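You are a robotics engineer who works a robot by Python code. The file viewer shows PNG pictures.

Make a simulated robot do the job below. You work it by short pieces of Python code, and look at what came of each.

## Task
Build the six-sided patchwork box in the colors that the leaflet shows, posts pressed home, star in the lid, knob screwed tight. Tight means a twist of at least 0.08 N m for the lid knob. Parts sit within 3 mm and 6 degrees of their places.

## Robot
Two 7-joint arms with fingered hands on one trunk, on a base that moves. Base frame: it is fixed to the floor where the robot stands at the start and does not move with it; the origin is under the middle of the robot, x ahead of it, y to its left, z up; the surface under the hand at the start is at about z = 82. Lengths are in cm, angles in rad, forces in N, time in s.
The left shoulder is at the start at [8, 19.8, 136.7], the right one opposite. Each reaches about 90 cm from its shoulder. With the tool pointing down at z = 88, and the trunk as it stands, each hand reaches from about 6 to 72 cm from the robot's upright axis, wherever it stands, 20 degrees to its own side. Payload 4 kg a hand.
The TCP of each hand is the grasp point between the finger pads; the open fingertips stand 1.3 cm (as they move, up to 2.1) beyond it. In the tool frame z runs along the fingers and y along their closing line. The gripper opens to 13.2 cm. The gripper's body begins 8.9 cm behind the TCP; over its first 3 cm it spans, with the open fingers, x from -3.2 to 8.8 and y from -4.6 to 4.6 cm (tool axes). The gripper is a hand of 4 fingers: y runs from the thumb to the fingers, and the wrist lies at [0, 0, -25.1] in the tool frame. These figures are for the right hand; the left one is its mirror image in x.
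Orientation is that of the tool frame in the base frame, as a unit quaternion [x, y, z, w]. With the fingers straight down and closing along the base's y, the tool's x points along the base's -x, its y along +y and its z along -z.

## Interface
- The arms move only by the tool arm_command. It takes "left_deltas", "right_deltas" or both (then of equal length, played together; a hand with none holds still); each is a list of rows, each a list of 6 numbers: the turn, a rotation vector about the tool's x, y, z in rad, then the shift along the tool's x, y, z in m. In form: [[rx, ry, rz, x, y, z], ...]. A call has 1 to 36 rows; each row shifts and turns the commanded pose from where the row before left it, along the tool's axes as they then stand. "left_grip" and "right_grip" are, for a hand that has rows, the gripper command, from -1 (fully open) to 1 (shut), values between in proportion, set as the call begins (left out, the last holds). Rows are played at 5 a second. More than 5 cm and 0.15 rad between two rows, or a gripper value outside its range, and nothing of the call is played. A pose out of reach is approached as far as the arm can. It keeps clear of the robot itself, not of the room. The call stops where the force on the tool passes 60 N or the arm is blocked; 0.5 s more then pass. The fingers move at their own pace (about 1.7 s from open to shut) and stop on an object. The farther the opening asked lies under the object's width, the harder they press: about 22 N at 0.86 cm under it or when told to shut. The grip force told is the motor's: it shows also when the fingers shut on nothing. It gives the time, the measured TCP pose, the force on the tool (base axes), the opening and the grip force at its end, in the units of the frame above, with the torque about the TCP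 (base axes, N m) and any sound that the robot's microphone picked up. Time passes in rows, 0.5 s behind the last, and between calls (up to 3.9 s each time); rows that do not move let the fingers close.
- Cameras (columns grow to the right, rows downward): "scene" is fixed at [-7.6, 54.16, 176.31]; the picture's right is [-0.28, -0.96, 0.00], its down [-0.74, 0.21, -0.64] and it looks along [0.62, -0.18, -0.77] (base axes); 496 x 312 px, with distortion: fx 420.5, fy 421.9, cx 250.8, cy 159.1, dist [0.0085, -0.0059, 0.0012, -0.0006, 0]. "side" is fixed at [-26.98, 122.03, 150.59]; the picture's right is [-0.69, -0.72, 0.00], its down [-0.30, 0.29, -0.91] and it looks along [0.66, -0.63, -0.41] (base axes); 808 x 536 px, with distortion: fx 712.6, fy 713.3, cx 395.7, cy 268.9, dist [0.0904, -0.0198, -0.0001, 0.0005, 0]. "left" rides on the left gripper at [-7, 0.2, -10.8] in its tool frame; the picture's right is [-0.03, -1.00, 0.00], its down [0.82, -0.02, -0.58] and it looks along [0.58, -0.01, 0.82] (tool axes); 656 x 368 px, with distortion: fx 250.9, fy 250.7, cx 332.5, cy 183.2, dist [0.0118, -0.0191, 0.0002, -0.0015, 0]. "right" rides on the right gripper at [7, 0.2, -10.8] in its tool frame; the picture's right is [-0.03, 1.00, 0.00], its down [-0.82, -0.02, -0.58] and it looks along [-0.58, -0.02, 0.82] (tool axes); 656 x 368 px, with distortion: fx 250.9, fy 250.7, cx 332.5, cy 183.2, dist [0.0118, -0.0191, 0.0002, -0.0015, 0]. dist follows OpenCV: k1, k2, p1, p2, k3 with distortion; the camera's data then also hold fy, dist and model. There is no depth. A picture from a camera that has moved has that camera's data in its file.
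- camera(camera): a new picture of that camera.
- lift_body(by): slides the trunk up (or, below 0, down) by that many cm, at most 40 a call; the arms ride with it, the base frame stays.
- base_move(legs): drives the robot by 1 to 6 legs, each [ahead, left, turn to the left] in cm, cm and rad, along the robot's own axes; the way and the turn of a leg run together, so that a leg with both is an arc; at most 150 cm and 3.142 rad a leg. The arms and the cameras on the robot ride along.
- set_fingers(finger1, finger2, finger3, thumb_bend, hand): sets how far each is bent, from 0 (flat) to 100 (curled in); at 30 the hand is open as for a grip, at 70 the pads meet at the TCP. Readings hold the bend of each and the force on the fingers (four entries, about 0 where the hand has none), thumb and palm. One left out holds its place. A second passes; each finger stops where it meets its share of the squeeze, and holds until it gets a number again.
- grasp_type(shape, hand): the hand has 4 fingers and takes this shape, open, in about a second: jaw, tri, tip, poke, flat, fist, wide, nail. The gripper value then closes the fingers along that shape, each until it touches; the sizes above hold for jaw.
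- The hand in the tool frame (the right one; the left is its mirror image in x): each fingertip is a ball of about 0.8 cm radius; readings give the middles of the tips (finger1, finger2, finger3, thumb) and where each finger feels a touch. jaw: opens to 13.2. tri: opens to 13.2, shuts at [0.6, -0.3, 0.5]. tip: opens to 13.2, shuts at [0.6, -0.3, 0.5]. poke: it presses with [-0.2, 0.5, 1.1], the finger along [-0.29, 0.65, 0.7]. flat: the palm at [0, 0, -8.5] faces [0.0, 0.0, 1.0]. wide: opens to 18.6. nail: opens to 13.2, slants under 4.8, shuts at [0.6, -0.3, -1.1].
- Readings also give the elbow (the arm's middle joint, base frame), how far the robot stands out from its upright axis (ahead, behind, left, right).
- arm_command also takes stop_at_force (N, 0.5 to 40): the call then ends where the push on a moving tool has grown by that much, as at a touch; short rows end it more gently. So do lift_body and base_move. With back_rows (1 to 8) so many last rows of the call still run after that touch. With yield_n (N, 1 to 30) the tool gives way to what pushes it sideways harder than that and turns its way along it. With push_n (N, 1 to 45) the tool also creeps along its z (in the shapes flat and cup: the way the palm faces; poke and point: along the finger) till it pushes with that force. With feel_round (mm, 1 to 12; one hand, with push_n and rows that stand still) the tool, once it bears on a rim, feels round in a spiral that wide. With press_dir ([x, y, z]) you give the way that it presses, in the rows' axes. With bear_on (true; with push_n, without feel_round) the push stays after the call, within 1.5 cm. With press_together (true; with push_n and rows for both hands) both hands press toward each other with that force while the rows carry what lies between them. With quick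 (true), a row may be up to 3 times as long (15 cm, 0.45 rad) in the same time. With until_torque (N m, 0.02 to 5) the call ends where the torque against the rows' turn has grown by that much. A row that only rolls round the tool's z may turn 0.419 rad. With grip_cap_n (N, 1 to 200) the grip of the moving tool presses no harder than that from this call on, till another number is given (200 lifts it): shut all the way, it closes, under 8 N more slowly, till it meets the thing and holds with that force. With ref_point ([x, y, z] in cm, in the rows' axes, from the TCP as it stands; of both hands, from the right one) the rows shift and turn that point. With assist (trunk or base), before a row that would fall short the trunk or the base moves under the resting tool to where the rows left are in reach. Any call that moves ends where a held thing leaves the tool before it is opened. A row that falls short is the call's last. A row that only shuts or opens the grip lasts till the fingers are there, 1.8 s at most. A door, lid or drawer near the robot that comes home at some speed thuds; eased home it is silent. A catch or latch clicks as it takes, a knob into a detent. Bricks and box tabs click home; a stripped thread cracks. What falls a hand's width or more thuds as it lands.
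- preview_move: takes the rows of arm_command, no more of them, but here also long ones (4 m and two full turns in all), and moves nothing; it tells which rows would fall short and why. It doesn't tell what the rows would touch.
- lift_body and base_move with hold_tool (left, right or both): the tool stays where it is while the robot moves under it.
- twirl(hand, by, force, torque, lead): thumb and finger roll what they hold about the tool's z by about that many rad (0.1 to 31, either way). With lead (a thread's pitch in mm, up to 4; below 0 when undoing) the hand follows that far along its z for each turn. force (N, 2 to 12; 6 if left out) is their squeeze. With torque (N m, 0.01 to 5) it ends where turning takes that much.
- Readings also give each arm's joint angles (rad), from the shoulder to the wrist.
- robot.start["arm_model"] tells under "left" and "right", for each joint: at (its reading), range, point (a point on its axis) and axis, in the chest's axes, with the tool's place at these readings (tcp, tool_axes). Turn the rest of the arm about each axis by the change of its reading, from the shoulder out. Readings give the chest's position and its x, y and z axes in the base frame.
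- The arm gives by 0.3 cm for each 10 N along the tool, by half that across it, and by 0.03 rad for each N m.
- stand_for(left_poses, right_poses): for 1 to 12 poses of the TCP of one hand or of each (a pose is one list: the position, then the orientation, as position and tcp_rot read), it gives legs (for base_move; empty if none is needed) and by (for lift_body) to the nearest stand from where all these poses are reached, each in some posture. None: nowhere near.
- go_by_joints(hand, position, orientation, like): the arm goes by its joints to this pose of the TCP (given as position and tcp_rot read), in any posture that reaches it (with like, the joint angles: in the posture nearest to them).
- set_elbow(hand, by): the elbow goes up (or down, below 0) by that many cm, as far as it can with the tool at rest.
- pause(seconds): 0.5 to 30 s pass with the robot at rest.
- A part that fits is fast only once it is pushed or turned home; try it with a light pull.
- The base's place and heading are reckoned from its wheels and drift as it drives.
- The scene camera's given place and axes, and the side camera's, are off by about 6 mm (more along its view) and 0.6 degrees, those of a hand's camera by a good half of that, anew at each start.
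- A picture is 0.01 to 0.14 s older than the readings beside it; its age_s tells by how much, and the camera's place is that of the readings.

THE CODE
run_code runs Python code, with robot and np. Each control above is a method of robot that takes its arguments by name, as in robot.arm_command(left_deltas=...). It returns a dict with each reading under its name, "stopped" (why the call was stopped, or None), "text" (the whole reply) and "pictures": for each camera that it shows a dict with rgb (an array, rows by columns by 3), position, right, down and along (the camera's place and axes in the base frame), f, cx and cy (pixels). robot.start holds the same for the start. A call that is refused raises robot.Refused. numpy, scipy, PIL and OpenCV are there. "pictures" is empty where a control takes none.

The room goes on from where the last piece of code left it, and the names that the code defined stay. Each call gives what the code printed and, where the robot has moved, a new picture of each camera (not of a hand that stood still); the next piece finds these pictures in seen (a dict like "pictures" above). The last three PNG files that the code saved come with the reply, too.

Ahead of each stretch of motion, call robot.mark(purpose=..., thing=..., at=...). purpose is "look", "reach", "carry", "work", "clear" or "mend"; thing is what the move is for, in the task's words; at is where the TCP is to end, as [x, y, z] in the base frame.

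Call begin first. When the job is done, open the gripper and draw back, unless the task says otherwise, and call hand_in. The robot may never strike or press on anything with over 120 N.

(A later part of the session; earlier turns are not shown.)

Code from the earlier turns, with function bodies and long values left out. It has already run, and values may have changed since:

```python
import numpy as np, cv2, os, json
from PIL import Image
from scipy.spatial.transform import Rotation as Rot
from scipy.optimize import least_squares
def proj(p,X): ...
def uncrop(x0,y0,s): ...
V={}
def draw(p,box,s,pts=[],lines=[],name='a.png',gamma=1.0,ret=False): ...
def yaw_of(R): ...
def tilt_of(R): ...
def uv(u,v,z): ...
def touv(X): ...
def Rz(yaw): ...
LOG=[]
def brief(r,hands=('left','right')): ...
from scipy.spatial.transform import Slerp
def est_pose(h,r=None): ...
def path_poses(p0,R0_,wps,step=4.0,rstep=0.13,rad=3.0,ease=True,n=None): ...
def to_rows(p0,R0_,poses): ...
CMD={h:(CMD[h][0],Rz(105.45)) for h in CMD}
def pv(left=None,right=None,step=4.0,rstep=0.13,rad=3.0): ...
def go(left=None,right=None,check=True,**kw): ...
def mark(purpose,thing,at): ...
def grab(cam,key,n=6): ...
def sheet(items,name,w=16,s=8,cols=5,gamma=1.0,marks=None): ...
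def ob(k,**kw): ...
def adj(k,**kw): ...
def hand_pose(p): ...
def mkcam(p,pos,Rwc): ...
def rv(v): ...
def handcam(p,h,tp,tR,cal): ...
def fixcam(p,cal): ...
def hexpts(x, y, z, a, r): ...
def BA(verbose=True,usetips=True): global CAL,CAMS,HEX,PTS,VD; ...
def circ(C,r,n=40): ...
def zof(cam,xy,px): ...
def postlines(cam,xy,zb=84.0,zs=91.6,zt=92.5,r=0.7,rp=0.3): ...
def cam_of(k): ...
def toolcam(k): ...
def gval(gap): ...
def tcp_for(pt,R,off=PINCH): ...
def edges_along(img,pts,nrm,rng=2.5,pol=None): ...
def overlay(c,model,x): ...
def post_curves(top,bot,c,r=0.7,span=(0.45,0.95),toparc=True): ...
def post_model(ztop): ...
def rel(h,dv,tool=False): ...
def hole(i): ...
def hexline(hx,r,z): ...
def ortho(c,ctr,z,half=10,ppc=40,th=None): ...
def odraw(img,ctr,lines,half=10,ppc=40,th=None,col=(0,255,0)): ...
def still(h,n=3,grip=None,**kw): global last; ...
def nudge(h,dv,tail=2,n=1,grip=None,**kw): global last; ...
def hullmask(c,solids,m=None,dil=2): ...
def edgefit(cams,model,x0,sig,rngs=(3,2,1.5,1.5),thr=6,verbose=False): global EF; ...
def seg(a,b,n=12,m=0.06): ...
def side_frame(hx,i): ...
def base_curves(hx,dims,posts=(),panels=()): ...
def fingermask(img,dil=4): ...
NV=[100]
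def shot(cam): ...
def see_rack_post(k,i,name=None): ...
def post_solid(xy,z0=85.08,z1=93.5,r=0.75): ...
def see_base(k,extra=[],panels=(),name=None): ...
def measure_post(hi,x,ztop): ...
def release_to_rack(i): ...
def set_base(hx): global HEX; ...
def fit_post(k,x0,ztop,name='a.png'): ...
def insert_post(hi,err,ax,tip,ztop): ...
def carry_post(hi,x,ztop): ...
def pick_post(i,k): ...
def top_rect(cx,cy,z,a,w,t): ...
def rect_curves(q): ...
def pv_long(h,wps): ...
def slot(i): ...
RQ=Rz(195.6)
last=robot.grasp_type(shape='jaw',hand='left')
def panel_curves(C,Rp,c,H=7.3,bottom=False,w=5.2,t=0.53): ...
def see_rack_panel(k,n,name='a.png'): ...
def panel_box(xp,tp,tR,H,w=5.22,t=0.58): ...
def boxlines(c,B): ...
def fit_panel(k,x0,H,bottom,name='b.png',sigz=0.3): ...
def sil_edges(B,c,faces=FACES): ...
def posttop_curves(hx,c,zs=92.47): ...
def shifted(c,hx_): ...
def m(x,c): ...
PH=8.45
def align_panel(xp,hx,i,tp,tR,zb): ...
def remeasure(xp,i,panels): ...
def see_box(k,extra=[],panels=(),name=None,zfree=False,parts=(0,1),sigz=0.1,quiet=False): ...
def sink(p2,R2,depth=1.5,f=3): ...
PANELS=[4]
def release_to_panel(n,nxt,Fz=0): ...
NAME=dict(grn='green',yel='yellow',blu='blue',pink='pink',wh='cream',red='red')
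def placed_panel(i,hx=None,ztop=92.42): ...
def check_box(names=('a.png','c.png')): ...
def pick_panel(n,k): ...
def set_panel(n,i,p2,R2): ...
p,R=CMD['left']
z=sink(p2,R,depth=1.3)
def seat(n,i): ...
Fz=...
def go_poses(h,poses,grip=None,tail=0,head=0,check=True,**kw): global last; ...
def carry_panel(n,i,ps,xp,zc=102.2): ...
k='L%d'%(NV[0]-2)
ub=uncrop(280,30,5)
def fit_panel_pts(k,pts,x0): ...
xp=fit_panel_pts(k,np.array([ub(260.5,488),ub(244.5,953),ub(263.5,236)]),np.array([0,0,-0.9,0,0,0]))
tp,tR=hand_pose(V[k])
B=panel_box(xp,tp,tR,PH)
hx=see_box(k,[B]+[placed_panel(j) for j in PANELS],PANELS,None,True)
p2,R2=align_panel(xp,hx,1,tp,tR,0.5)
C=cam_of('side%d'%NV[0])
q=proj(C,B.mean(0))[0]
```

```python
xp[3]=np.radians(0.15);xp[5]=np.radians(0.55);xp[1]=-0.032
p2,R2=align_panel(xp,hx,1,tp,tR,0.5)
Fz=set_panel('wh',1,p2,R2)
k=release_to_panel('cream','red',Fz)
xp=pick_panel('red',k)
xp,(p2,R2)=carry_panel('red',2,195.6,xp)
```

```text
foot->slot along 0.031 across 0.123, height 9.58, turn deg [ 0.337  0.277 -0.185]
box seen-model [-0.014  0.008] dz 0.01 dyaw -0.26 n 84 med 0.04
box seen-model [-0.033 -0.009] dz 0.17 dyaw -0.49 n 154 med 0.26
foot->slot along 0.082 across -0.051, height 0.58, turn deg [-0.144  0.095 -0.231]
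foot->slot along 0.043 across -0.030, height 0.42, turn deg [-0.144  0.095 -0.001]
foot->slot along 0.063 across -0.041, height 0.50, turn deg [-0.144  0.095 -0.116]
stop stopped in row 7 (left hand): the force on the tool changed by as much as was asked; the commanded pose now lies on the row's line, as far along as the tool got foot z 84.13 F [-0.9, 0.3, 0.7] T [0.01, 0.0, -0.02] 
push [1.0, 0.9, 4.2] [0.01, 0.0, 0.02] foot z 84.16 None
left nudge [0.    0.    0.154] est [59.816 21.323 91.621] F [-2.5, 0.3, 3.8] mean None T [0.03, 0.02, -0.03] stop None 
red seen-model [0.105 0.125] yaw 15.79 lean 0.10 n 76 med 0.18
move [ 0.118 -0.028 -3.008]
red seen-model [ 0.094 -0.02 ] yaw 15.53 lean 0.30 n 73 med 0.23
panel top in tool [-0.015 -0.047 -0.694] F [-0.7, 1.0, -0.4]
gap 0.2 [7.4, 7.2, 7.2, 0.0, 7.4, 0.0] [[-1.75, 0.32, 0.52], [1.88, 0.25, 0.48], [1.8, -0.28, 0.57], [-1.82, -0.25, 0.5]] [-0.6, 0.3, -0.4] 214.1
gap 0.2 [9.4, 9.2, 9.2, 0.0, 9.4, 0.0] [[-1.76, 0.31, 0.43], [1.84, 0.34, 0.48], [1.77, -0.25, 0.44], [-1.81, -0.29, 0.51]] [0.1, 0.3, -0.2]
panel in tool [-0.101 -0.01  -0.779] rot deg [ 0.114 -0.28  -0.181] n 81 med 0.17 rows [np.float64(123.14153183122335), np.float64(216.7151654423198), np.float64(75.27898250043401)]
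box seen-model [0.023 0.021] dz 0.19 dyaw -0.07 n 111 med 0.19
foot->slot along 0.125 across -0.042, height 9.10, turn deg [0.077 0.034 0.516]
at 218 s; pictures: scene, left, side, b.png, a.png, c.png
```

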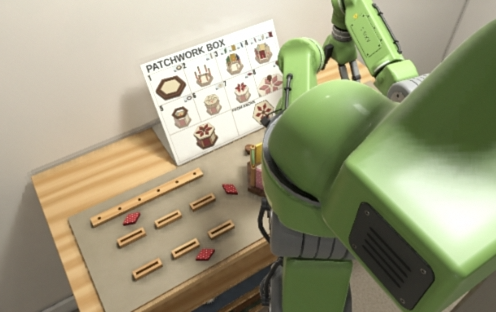

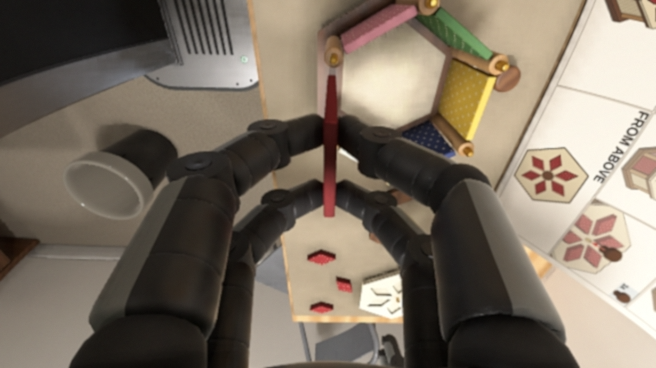

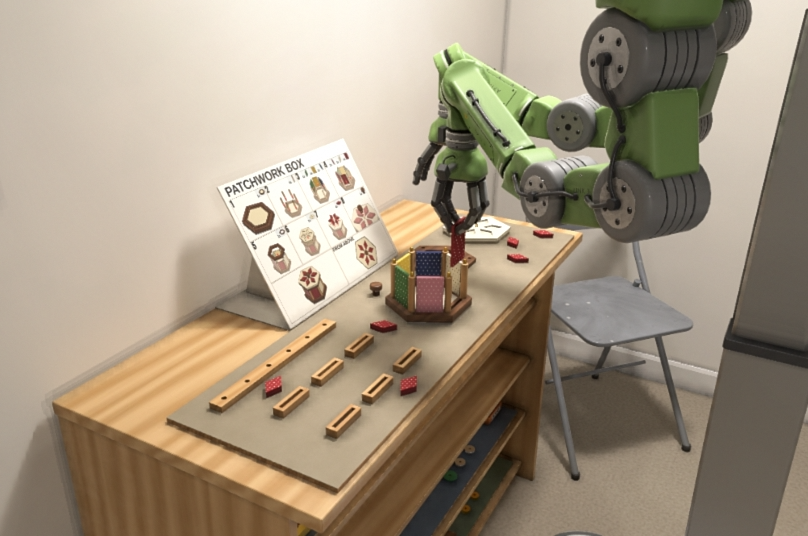

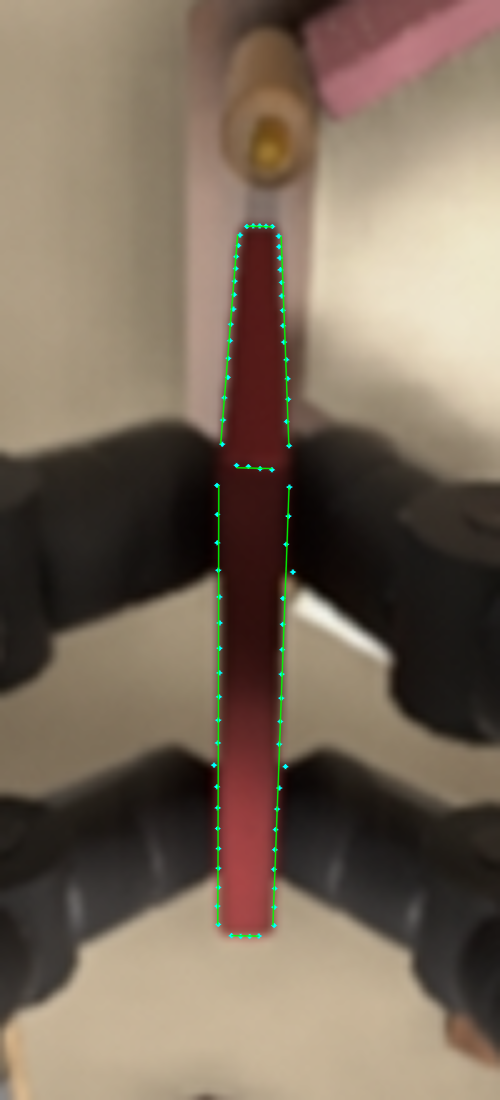

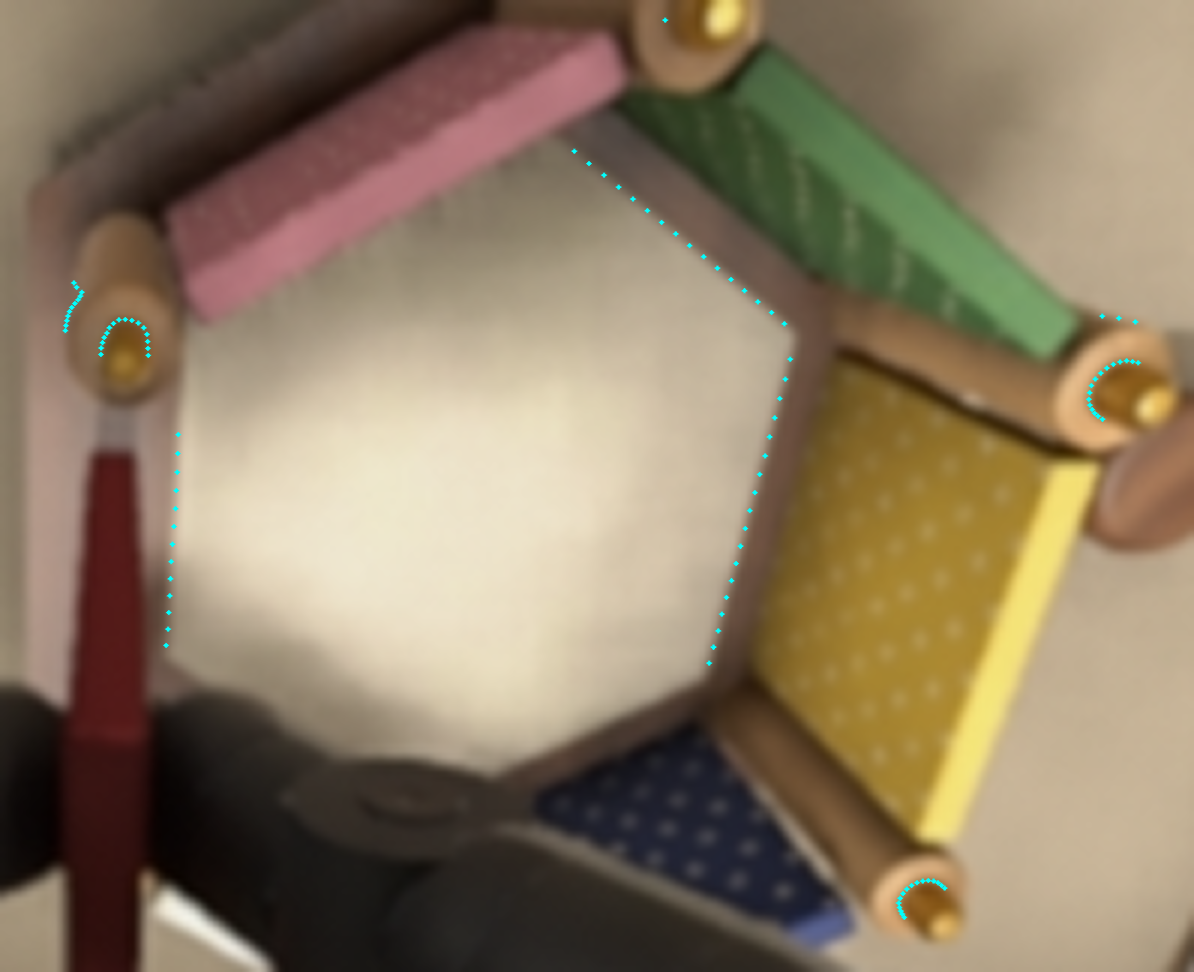

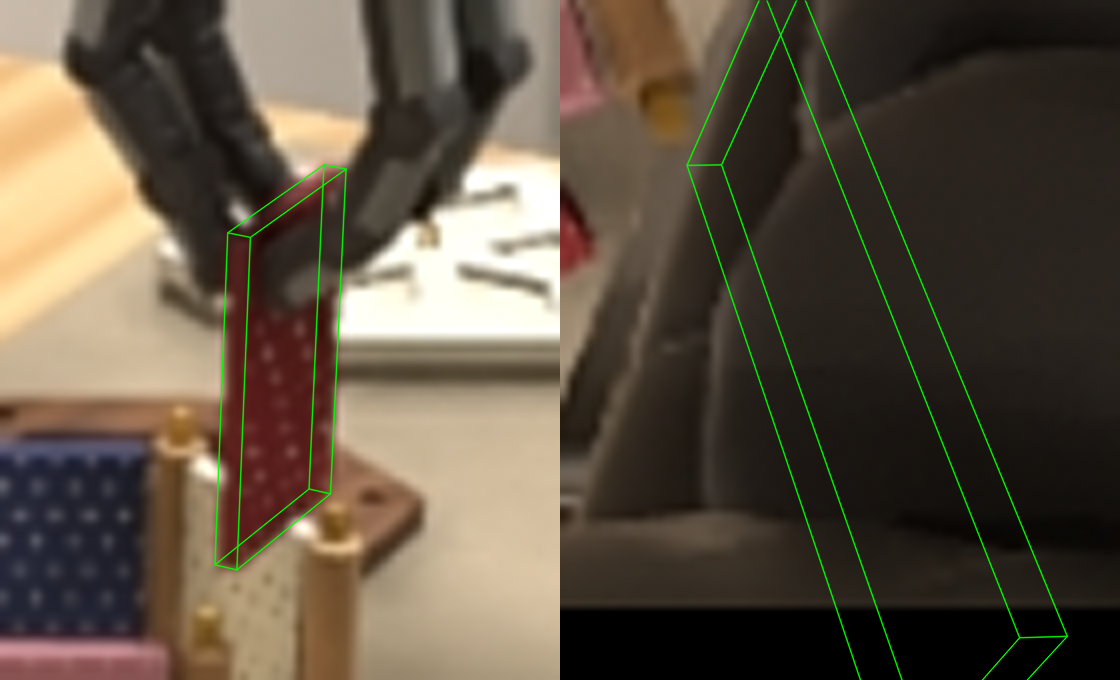

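```python
Fz=set_panel('red',2,p2,R2)
```

```text
box seen-model [-0.026  0.035] dz 0.01 dyaw -0.15 n 38 med 0.05
box seen-model [-0.023  0.014] dz 0.17 dyaw -0.02 n 99 med 0.25
foot->slot along -0.108 across -0.002, height 0.75, turn deg [0.148 0.12  0.114]
foot->slot along -0.073 across -0.000, height 0.59, turn deg [ 0.148  0.12  -0.016]
foot->slot along -0.073 across -0.000, height 0.59, turn deg [ 0.148  0.12  -0.016]
stop stopped in row 8 (left hand): the force on the tool changed by as much as was asked; the commanded pose now lies on the row's line, as far along as the tool got foot z 84.07 F [0.4, -0.2, 0.0] T [0.01, 0.02, 0.0] 
push [-0.2, 0.0, 5.1] [0.03, -0.01, -0.05] foot z 83.94 None
at 225 s; pictures: scene, left, side, a.png
```

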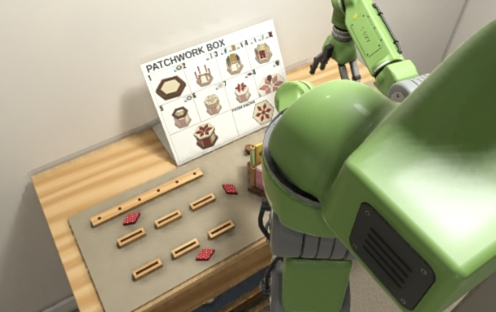

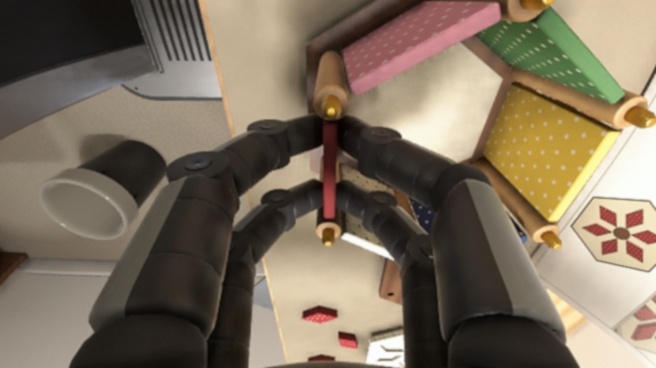

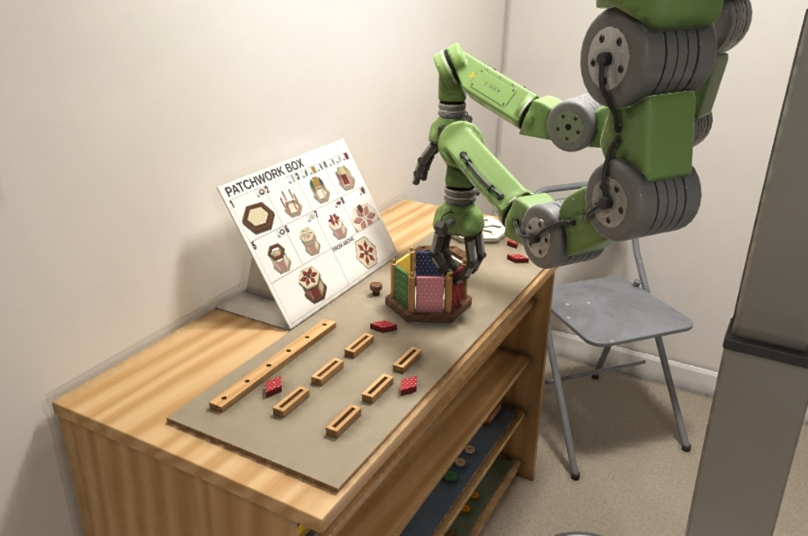

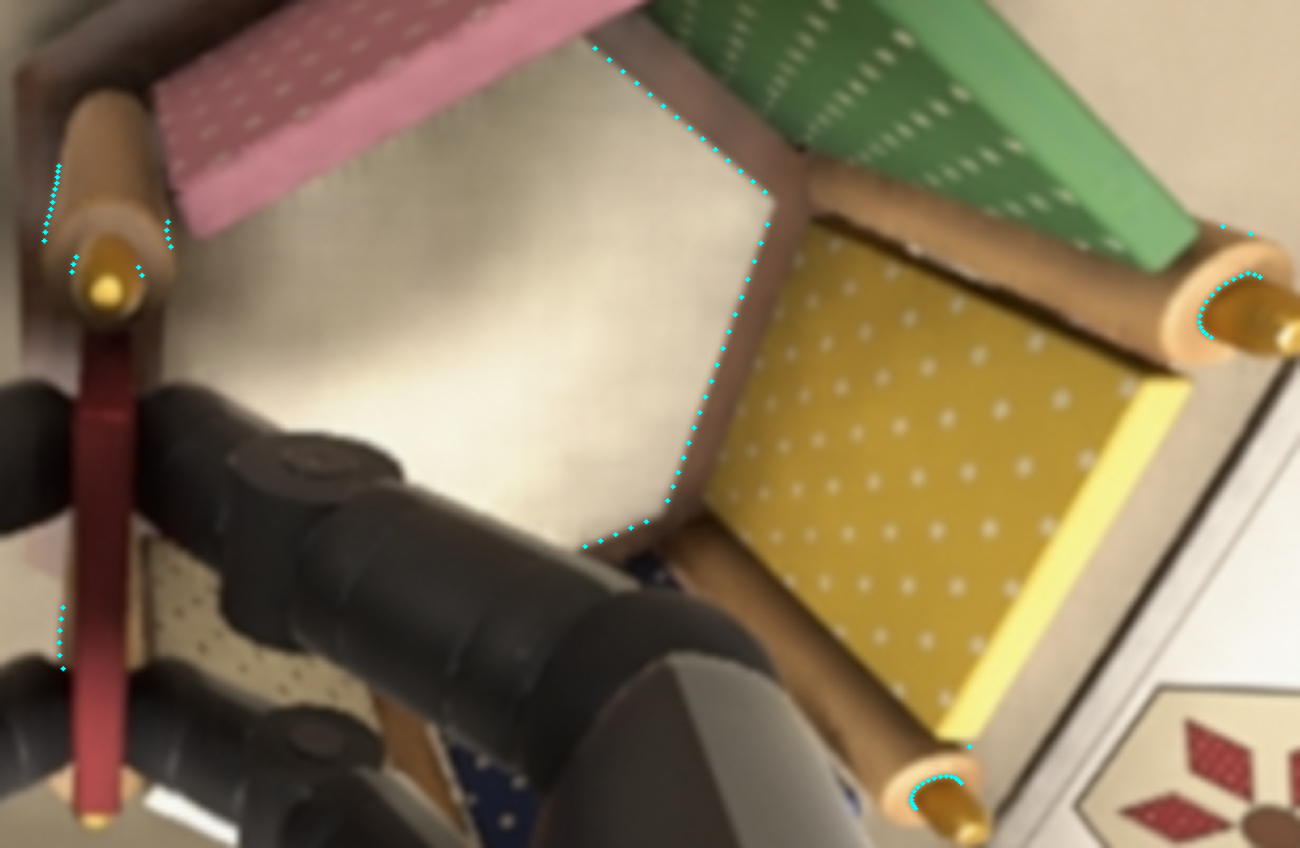

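```python
release_to_panel('red',None,Fz)
p0,R=CMD['left']
go(left=[(np.r_[p0[:2],97],R),(uv(2,27,99),RQ)],rad=2,quiet=True)
kl=shot('left');kr=shot('right');ks=shot('side')
ex=[placed_panel(j) for j in PANELS]
see_box(kr,ex,PANELS,None,False);see_box(kl,ex,PANELS,None,False)
check_box()
mark("reach","ring",np.r_[HEX[1][:2],84.5])
last=robot.grasp_type(shape='wide',hand='right');print(last['right_fingertips'],last['right_bend'],last['right_finger_gap'])
```

```text
left nudge [0.    0.    0.206] est [55.538 25.432 91.635] F [0.3, 1.3, 1.3] mean None T [0.0, 0.01, -0.01] stop None 
box seen-model [-0.224  0.342] dz 0.00 dyaw -0.29 n 73 med 0.36
box seen-model [ 0.206 -0.336] dz 0.00 dyaw -0.13 n 77 med 0.27
[[1.84, 10.13, -1.21], [-1.8, 10.0, -1.16], [-1.78, -10.1, -1.18], [1.87, -10.11, -1.41]] [3.0, 3.0, 3.0, 0.0] 18.48
at 231 s; pictures: scene, right, left, side, a.png, c.png
```

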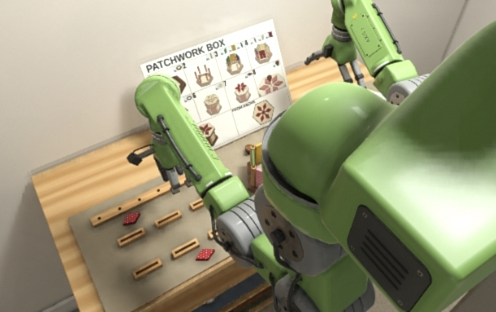

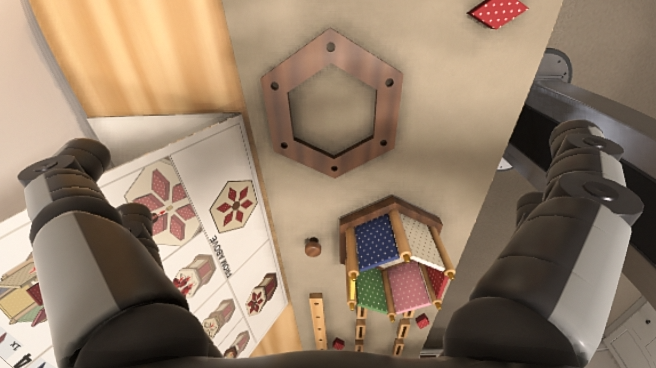

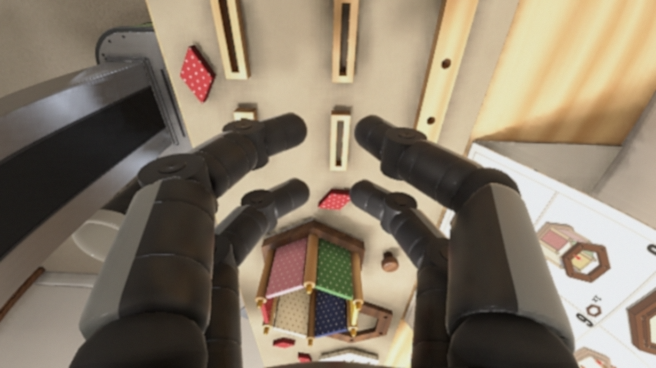

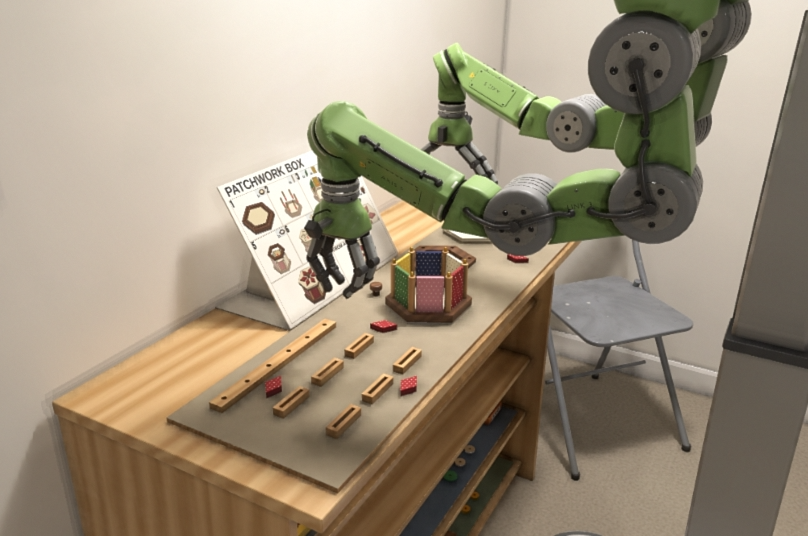

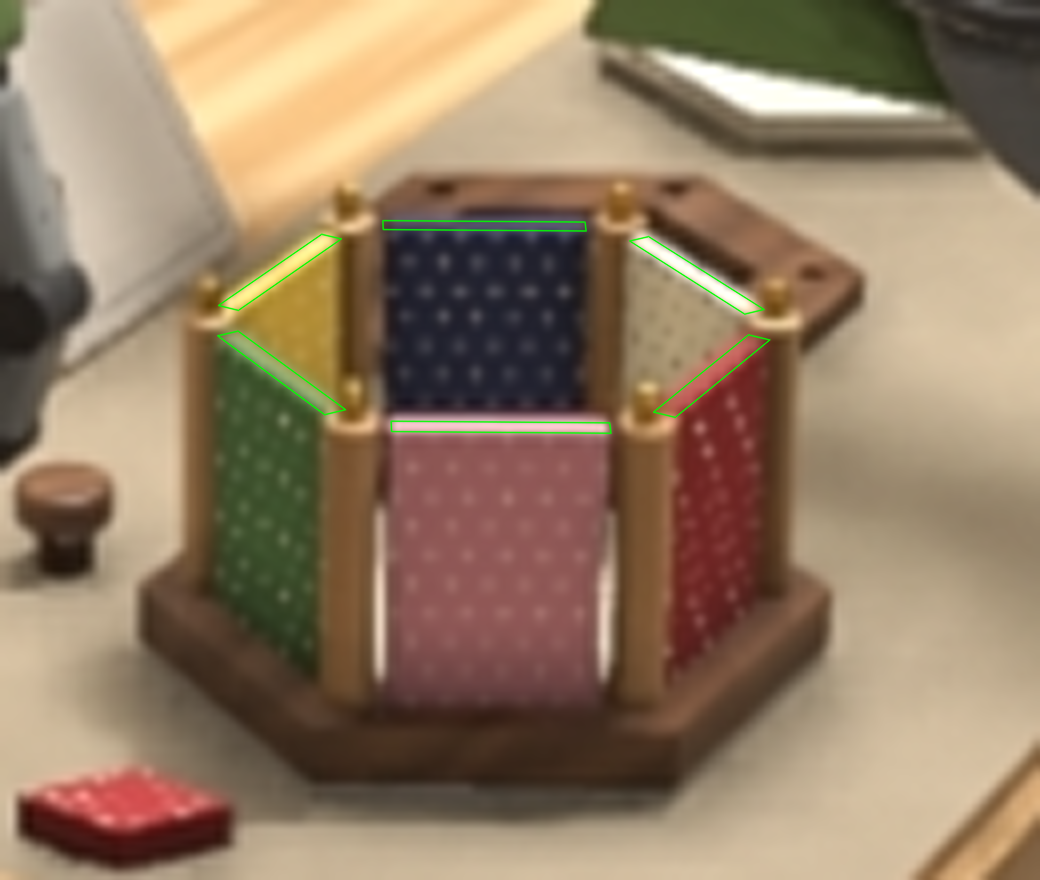

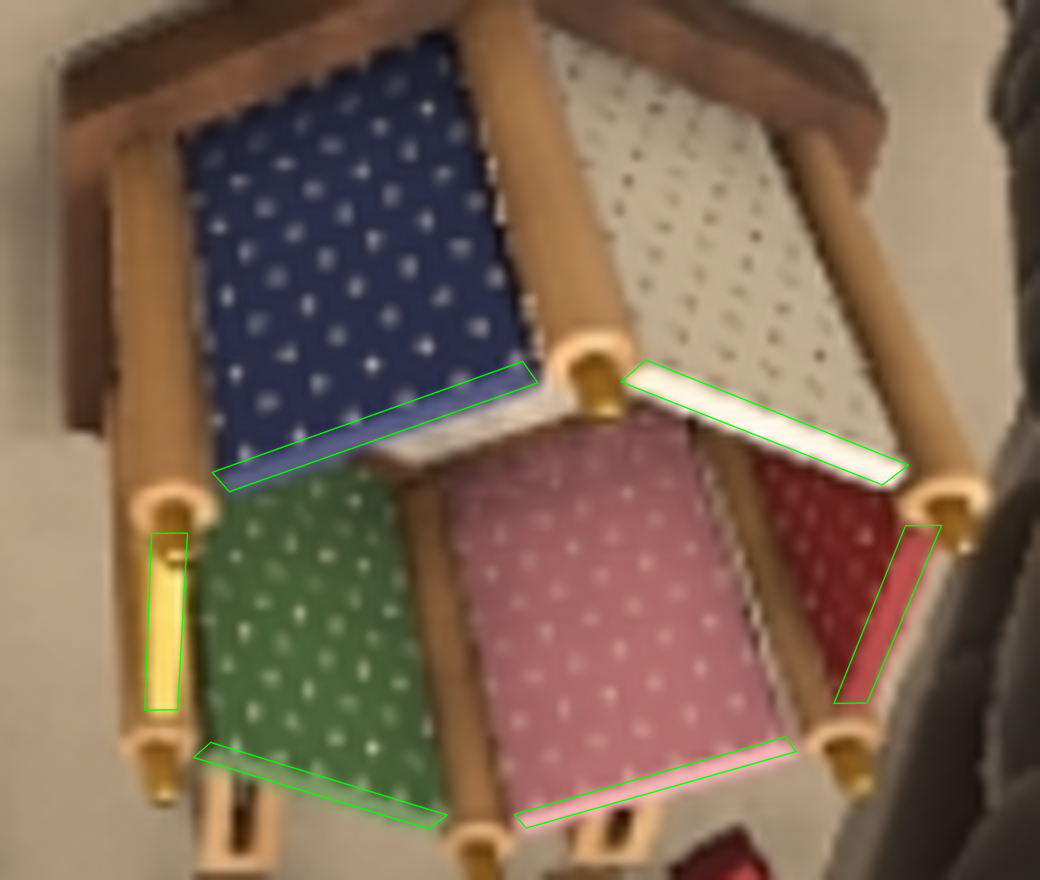

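```python
def ring_curves(x,Rr=None,dims=(8.7,5.6,0.4)):
    """x: centre of top face (3) + rotvec or yaw"""
    C=np.array(x[:3]);Rm=rv([0,0,x[3]]) if Rr is None else Rr;out=[]
    for R_ in dims[:2]:
        q=hexpts(0,0,0,0,R_)
        for i in range(6):out.append(seg(q[i],q[(i+1)%6],20))
    for q in hexpts(0,0,0,0,7.0):out.append(circ(q,dims[2],15)[:-1])
    return [C+o@Rm.T for o in out]
c=cam_of(kr);c['mask']=fingermask(c['rgb'])
x=edgefit([c],lambda x,c:ring_curves(x[:4],None,x[4:]),[*HEX[1][:4],8.7,5.6,0.4],[.3,.3,.2,.02,.2,.2,.1],verbose=True)
RDIM=tuple(x[4:]);RING=x[:4].copy()
RR=Rz(np.degrees(x[3])+120)
def gw(gap): return float(1-2*gap/18.6)
go(right=[(np.r_[RING[:2],93],RR),(np.r_[RING[:2],89],RR)],rgrip=gw(16.4),tail=1,rad=2)
print(last['right_fingertips'],last['right_bend'])
k=shot('right');c=cam_of(k);c['mask']=fingermask(c['rgb'])
x=edgefit([c],lambda x,c:ring_curves(x[:4],None,RDIM),RING,[.3,.3,.2,.02],verbose=True)
draw(c,(100,0,560,300),3,EF['pts'][0],name='a.png')
```

```text
fit [74.832  9.09  84.1    0.271  8.574  5.604  0.415] n 320 med res px 0.17
right rows 11 cmd [74.832  9.09  89.   ] est-cmd [-0.068 -0.024  0.01 ] yaw 135.58 tilt [0.194 0.078]
t=233.5 stopped=None
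 right pos [74.72, 9.17, 89.04] F [0.5, 1.5, 0.0] T [-0.01, 0.01, -0.01] gap 16.28 gf 0.0 ff [0.1, 0.0, 0.0, 0.0, 0.1, 0.0]
  right joints allow a turn about the tool's z of: [2.967, -3.316]
[[1.74, 9.02, -0.49], [-1.77, 8.97, -0.44], [-1.74, -8.98, -0.47], [1.83, -9.07, -0.53]] [15.0, 15.0, 15.0, 7.0]
fit [74.77   9.031 84.054  0.272] n 296 med res px 0.20
at 234 s; pictures: scene, right, side, a.png
```

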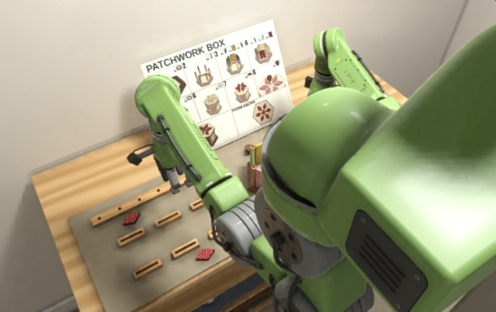

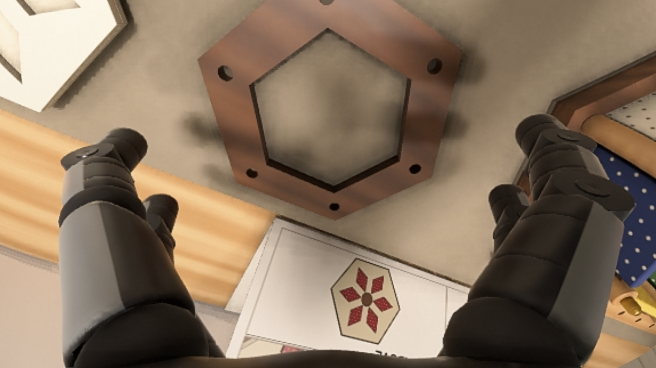

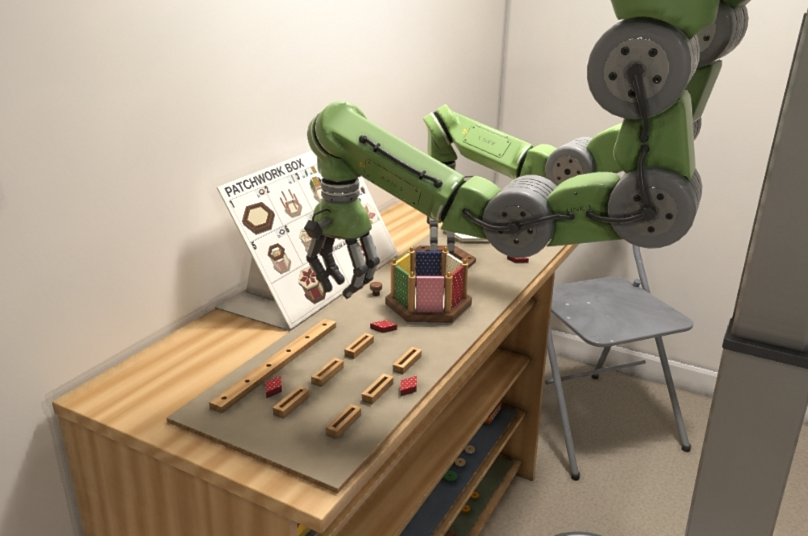

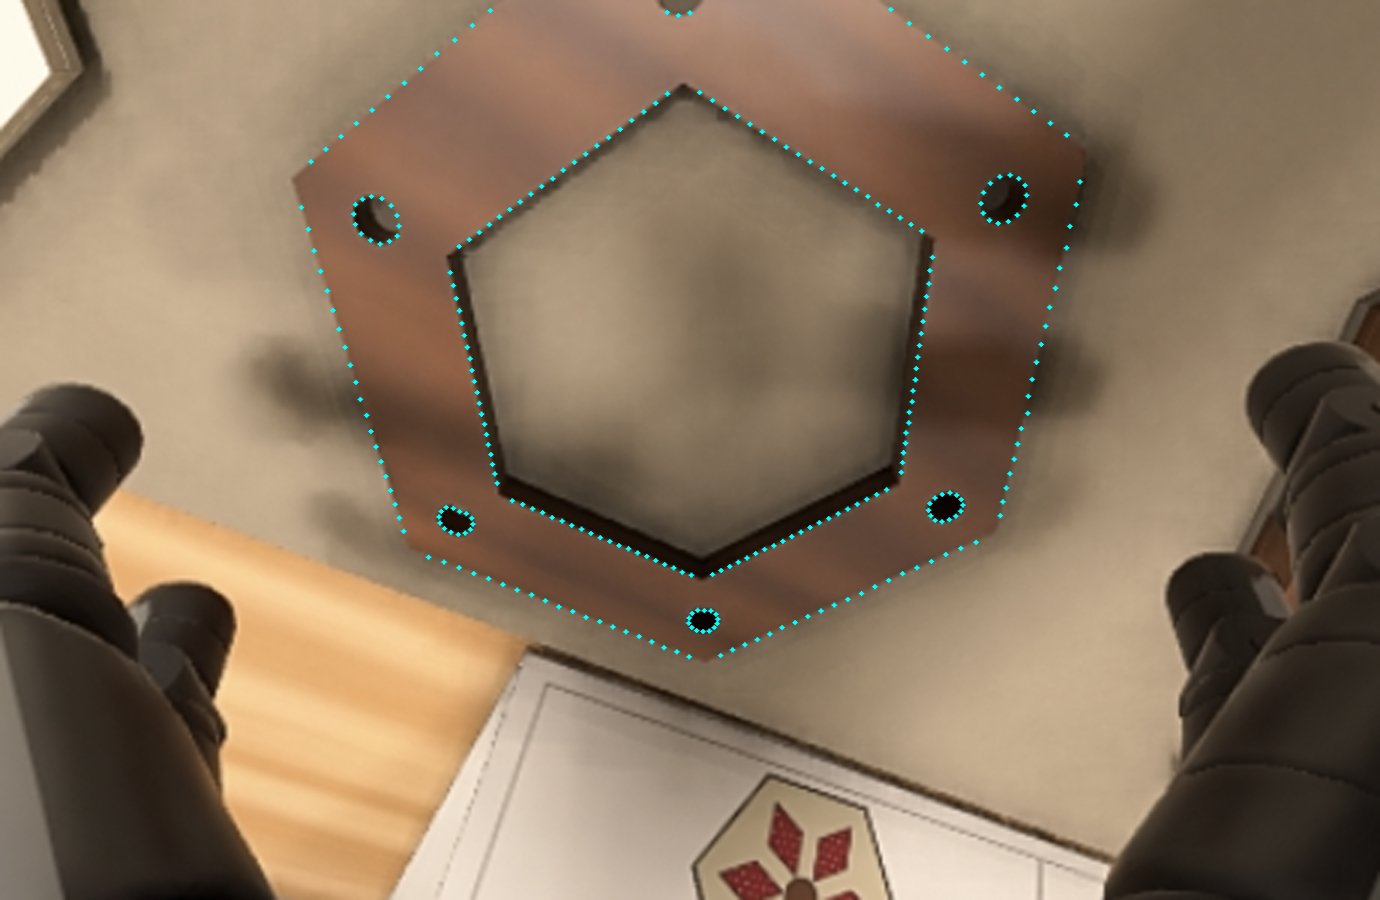

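```python
tp,tR=hand_pose(V[k]);p,R=CMD['right']
g=p+np.r_[x[:2]-tp[:2],0];R2=rv(np.cross(tR[:,2],[0,0,-1.]))@R
r=go(right=[(np.r_[g[:2],86],R2),(np.r_[g[:2],84.6],R2)],rgrip=gw(15.9),step=1.6,rad=0.3,quiet=True)
r=go(right=[(np.r_[g[:2],83.0],R2)],step=0.3,ease=False,stop_at_force=3)
print(r['right_fingertips'],r.get('right_touch'),est_pose('right')[0])
```

```text
right rows 6 cmd [74.838  9.055 83.   ] est-cmd [-0.033 -0.045  0.386] yaw 135.70 tilt [0.111 0.033]
t=236.6 stopped=stopped in row 6 (right hand): the force on the tool changed by as much as was asked; the commanded pose now lies on the row's line, as far along as the tool got
 right pos [74.78, 9.05, 83.41] F [0.3, -0.2, 1.8] T [-0.02, 0.04, 0.0] gap 15.86 gf 0.1 ff [0.4, 0.4, 0.4, 0.0, 0.2, 0.1]
  right_touch: [[1.86, 8.72, 0.43], [-1.83, 8.66, 0.37], [-1.79, -8.71, 0.45], None]
  right joints allow a turn about the tool's z of: [2.793, -3.316]
  stopped in row 6 (right hand): the force on the tool changed by as much as was asked; the commanded pose now lies on the row's line, as far along as the tool got
[[1.83, 8.69, -0.27], [-1.76, 8.65, -0.38], [-1.84, -8.69, -0.34], [1.81, -8.76, -0.28]] [[1.86, 8.72, 0.43], [-1.83, 8.66, 0.37], [-1.79, -8.71, 0.45], None] [74.805  9.009 83.386]
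at 237 s; pictures: scene, right, side
```

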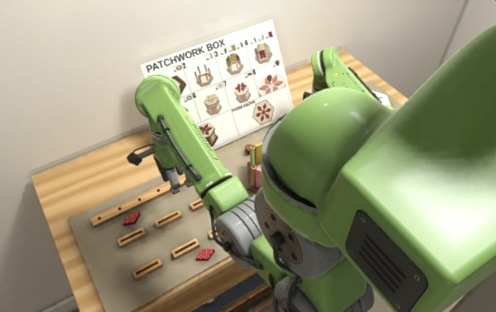

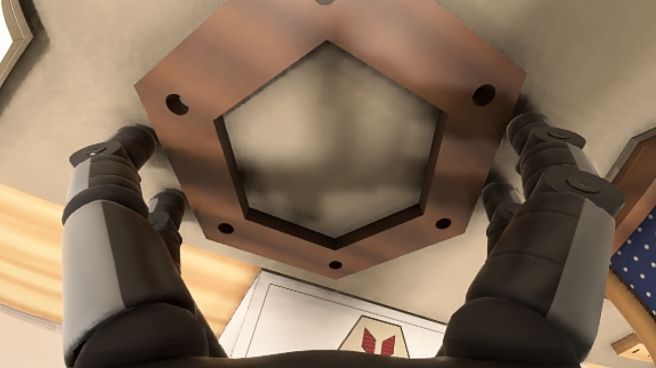

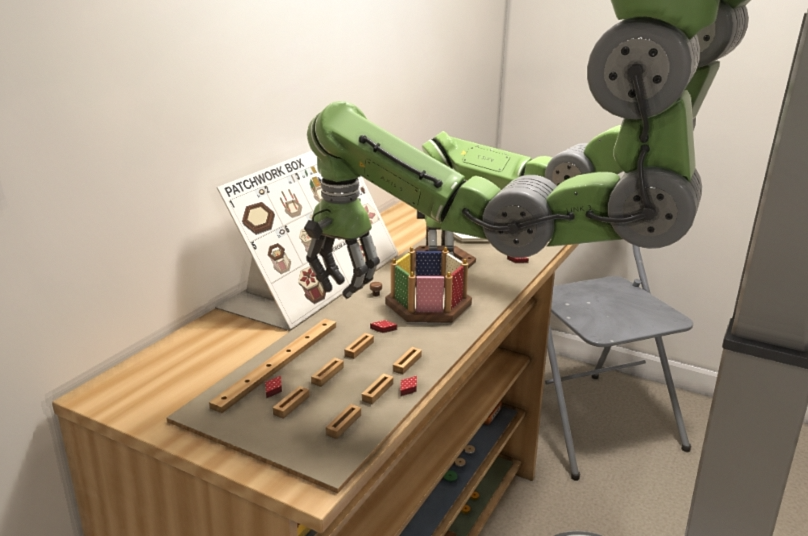

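```python
r=nudge('right',[0,0,0.42],tail=4,grip=gw(13.0),grip_cap_n=14)
print(r['right_finger_gap'],r['right_finger forces'],r['right_touch'],r['right_fingertips'],r['time_s'])
def fit_ring_tool(k,x0,name='b.png'):
    c=toolcam(k);c['mask']=fingermask(c['rgb'])
    m=lambda x,c:ring_curves(x[:3],rv(x[3:6])@RT0,RDIM)
    x=edgefit([c],m,x0,[.3,.3,.3,.03,.03,.03],rngs=(5,3,2,1.5))
    print('ring in tool',x[:3],np.degrees(x[3:]),'n',EF['n'],'med %.2f'%EF['med'])
    if name:draw(c,(100,0,560,300),3,EF['pts'][0],name=name)
    return x
RT0=Rz(120).T   # hexagon frame (z up) in tool axes
k=shot('right');tp,tR=hand_pose(V[k])
xr=fit_ring_tool(k,np.r_[tR.T@(x[:3]-tp),0,0,0])
```

```text
right nudge [0.   0.   0.42] est [74.845  9.031 83.772] F [0.3, -0.2, 2.2] mean [0.15, 0.38, 2.29] T [0.04, 0.02, -0.01] stop None 
14.63 [12.2, 12.2, 12.7, 0.0, 11.8, 0.0] [[1.86, 7.49, -0.11], [-1.74, 7.54, -0.13], [-1.81, -7.48, -0.09], [1.74, -7.39, -0.14]] [[1.77, 7.94, 0.13], [-1.76, 7.95, 0.0], [-1.8, -7.99, 0.26], [1.79, -7.95, 0.08]] 237.9
ring in tool [ 0.018 -0.03  -0.27 ] [0.049 0.288 0.062] n 281 med 0.19
at 238 s; pictures: scene, right, side, b.png
```

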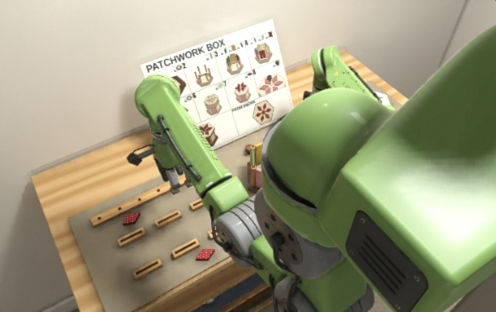

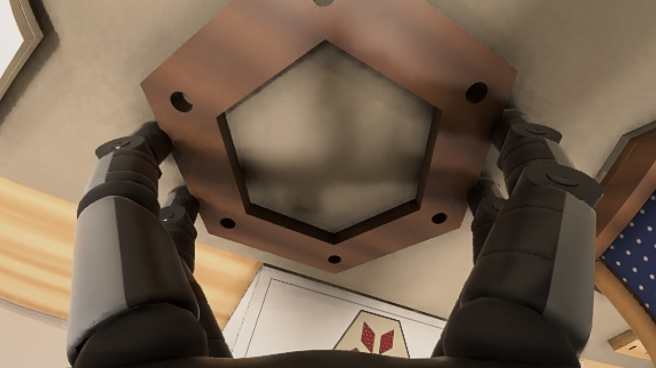

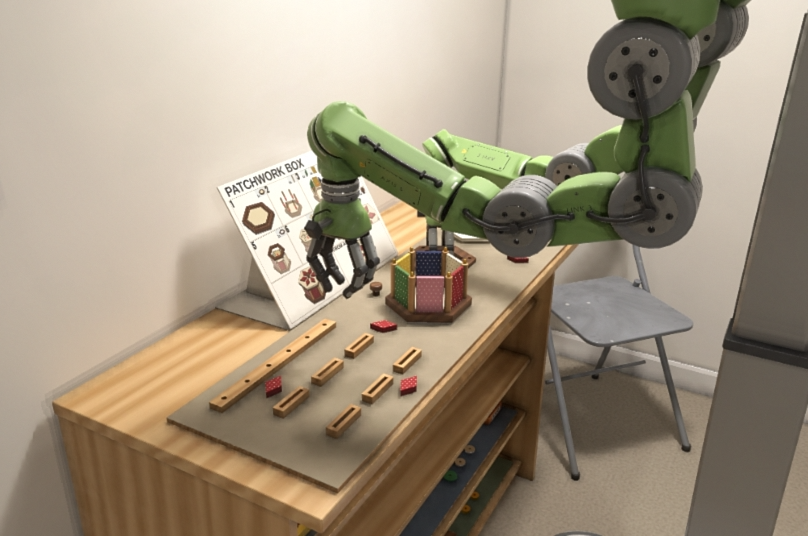

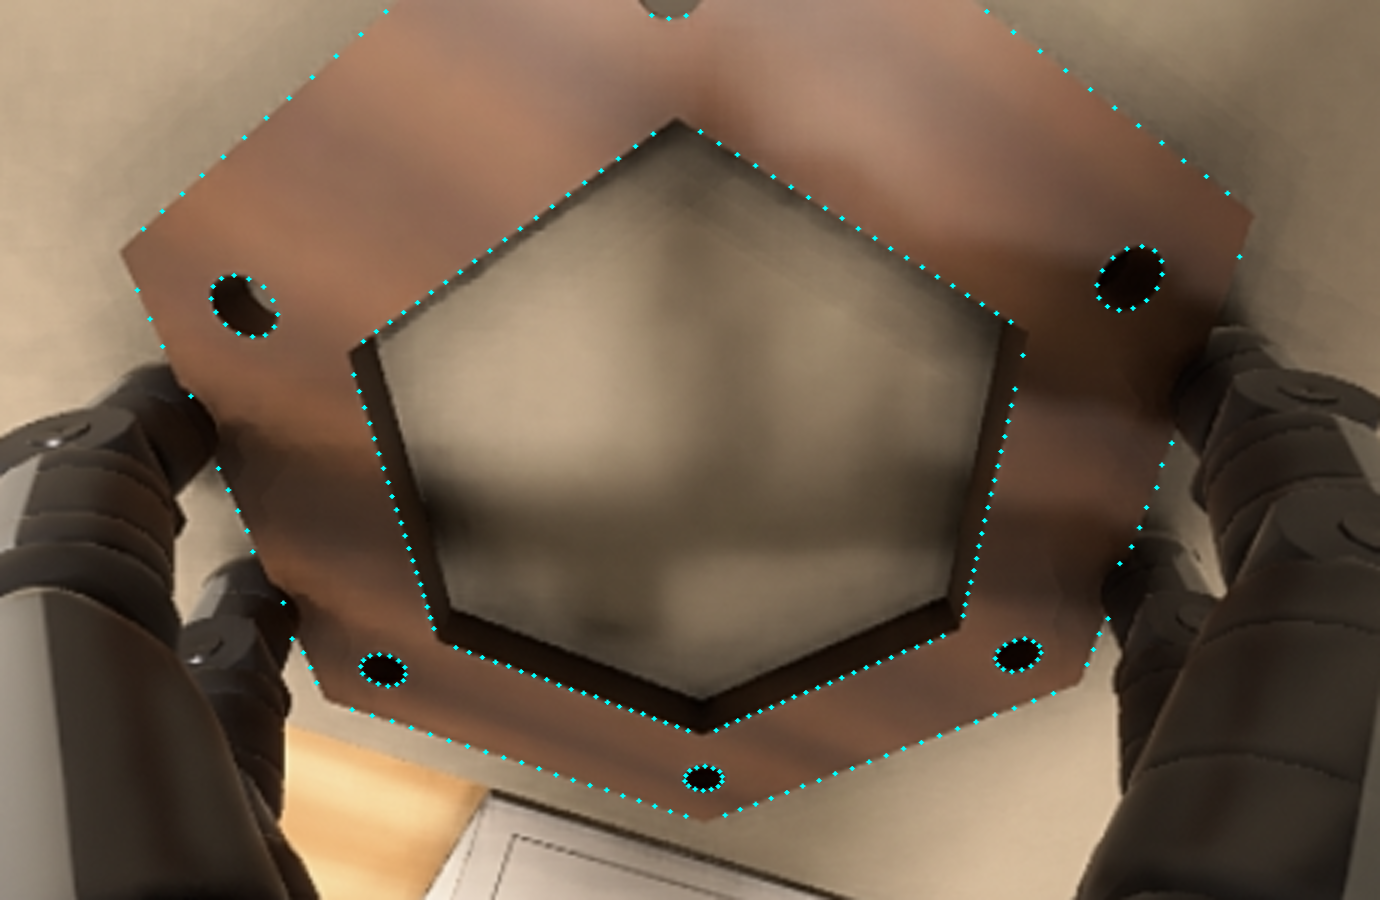

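```python
p0,R=CMD['right'];hx=HEX[0]
R2=rv([0,0,hx[3]-x[3]])@R
hv=np.r_[hx[:2],95.2]
mark("carry","ring",hv-[0,0,2])
pre=[(p0+[0,0,z],R) for z in(0.25,0.65,1.3,2.3)]
go_poses('right',pre+path_poses(*pre[-1],[(np.r_[p0[:2]*0.93+hv[:2]*0.07,96.0],R),(hv+[0,0,0.8],R2),(hv,R2)],3.2,0.13,2.0),tail=1)
print(last['right_finger_gap'],last['right_finger forces'],last['right_touch'],last['right_contact_force'])
k=shot('right');xr=fit_ring_tool(k,xr);kl=shot('left');ks=shot('side')
```

```text
14.5 [12.4, 12.1, 12.6, 0.1, 12.2, 0.0] [[1.7, 7.52, -0.14], [-1.79, 7.4, -0.14], [-1.75, -7.39, -0.03], [1.81, -7.36, -0.06]] [-0.9, -0.3, -0.8]
ring in tool [ 0.012 -0.03  -0.217] [0.016 0.492 0.05 ] n 280 med 0.19
at 242 s; pictures: scene, right, side, b.png
```

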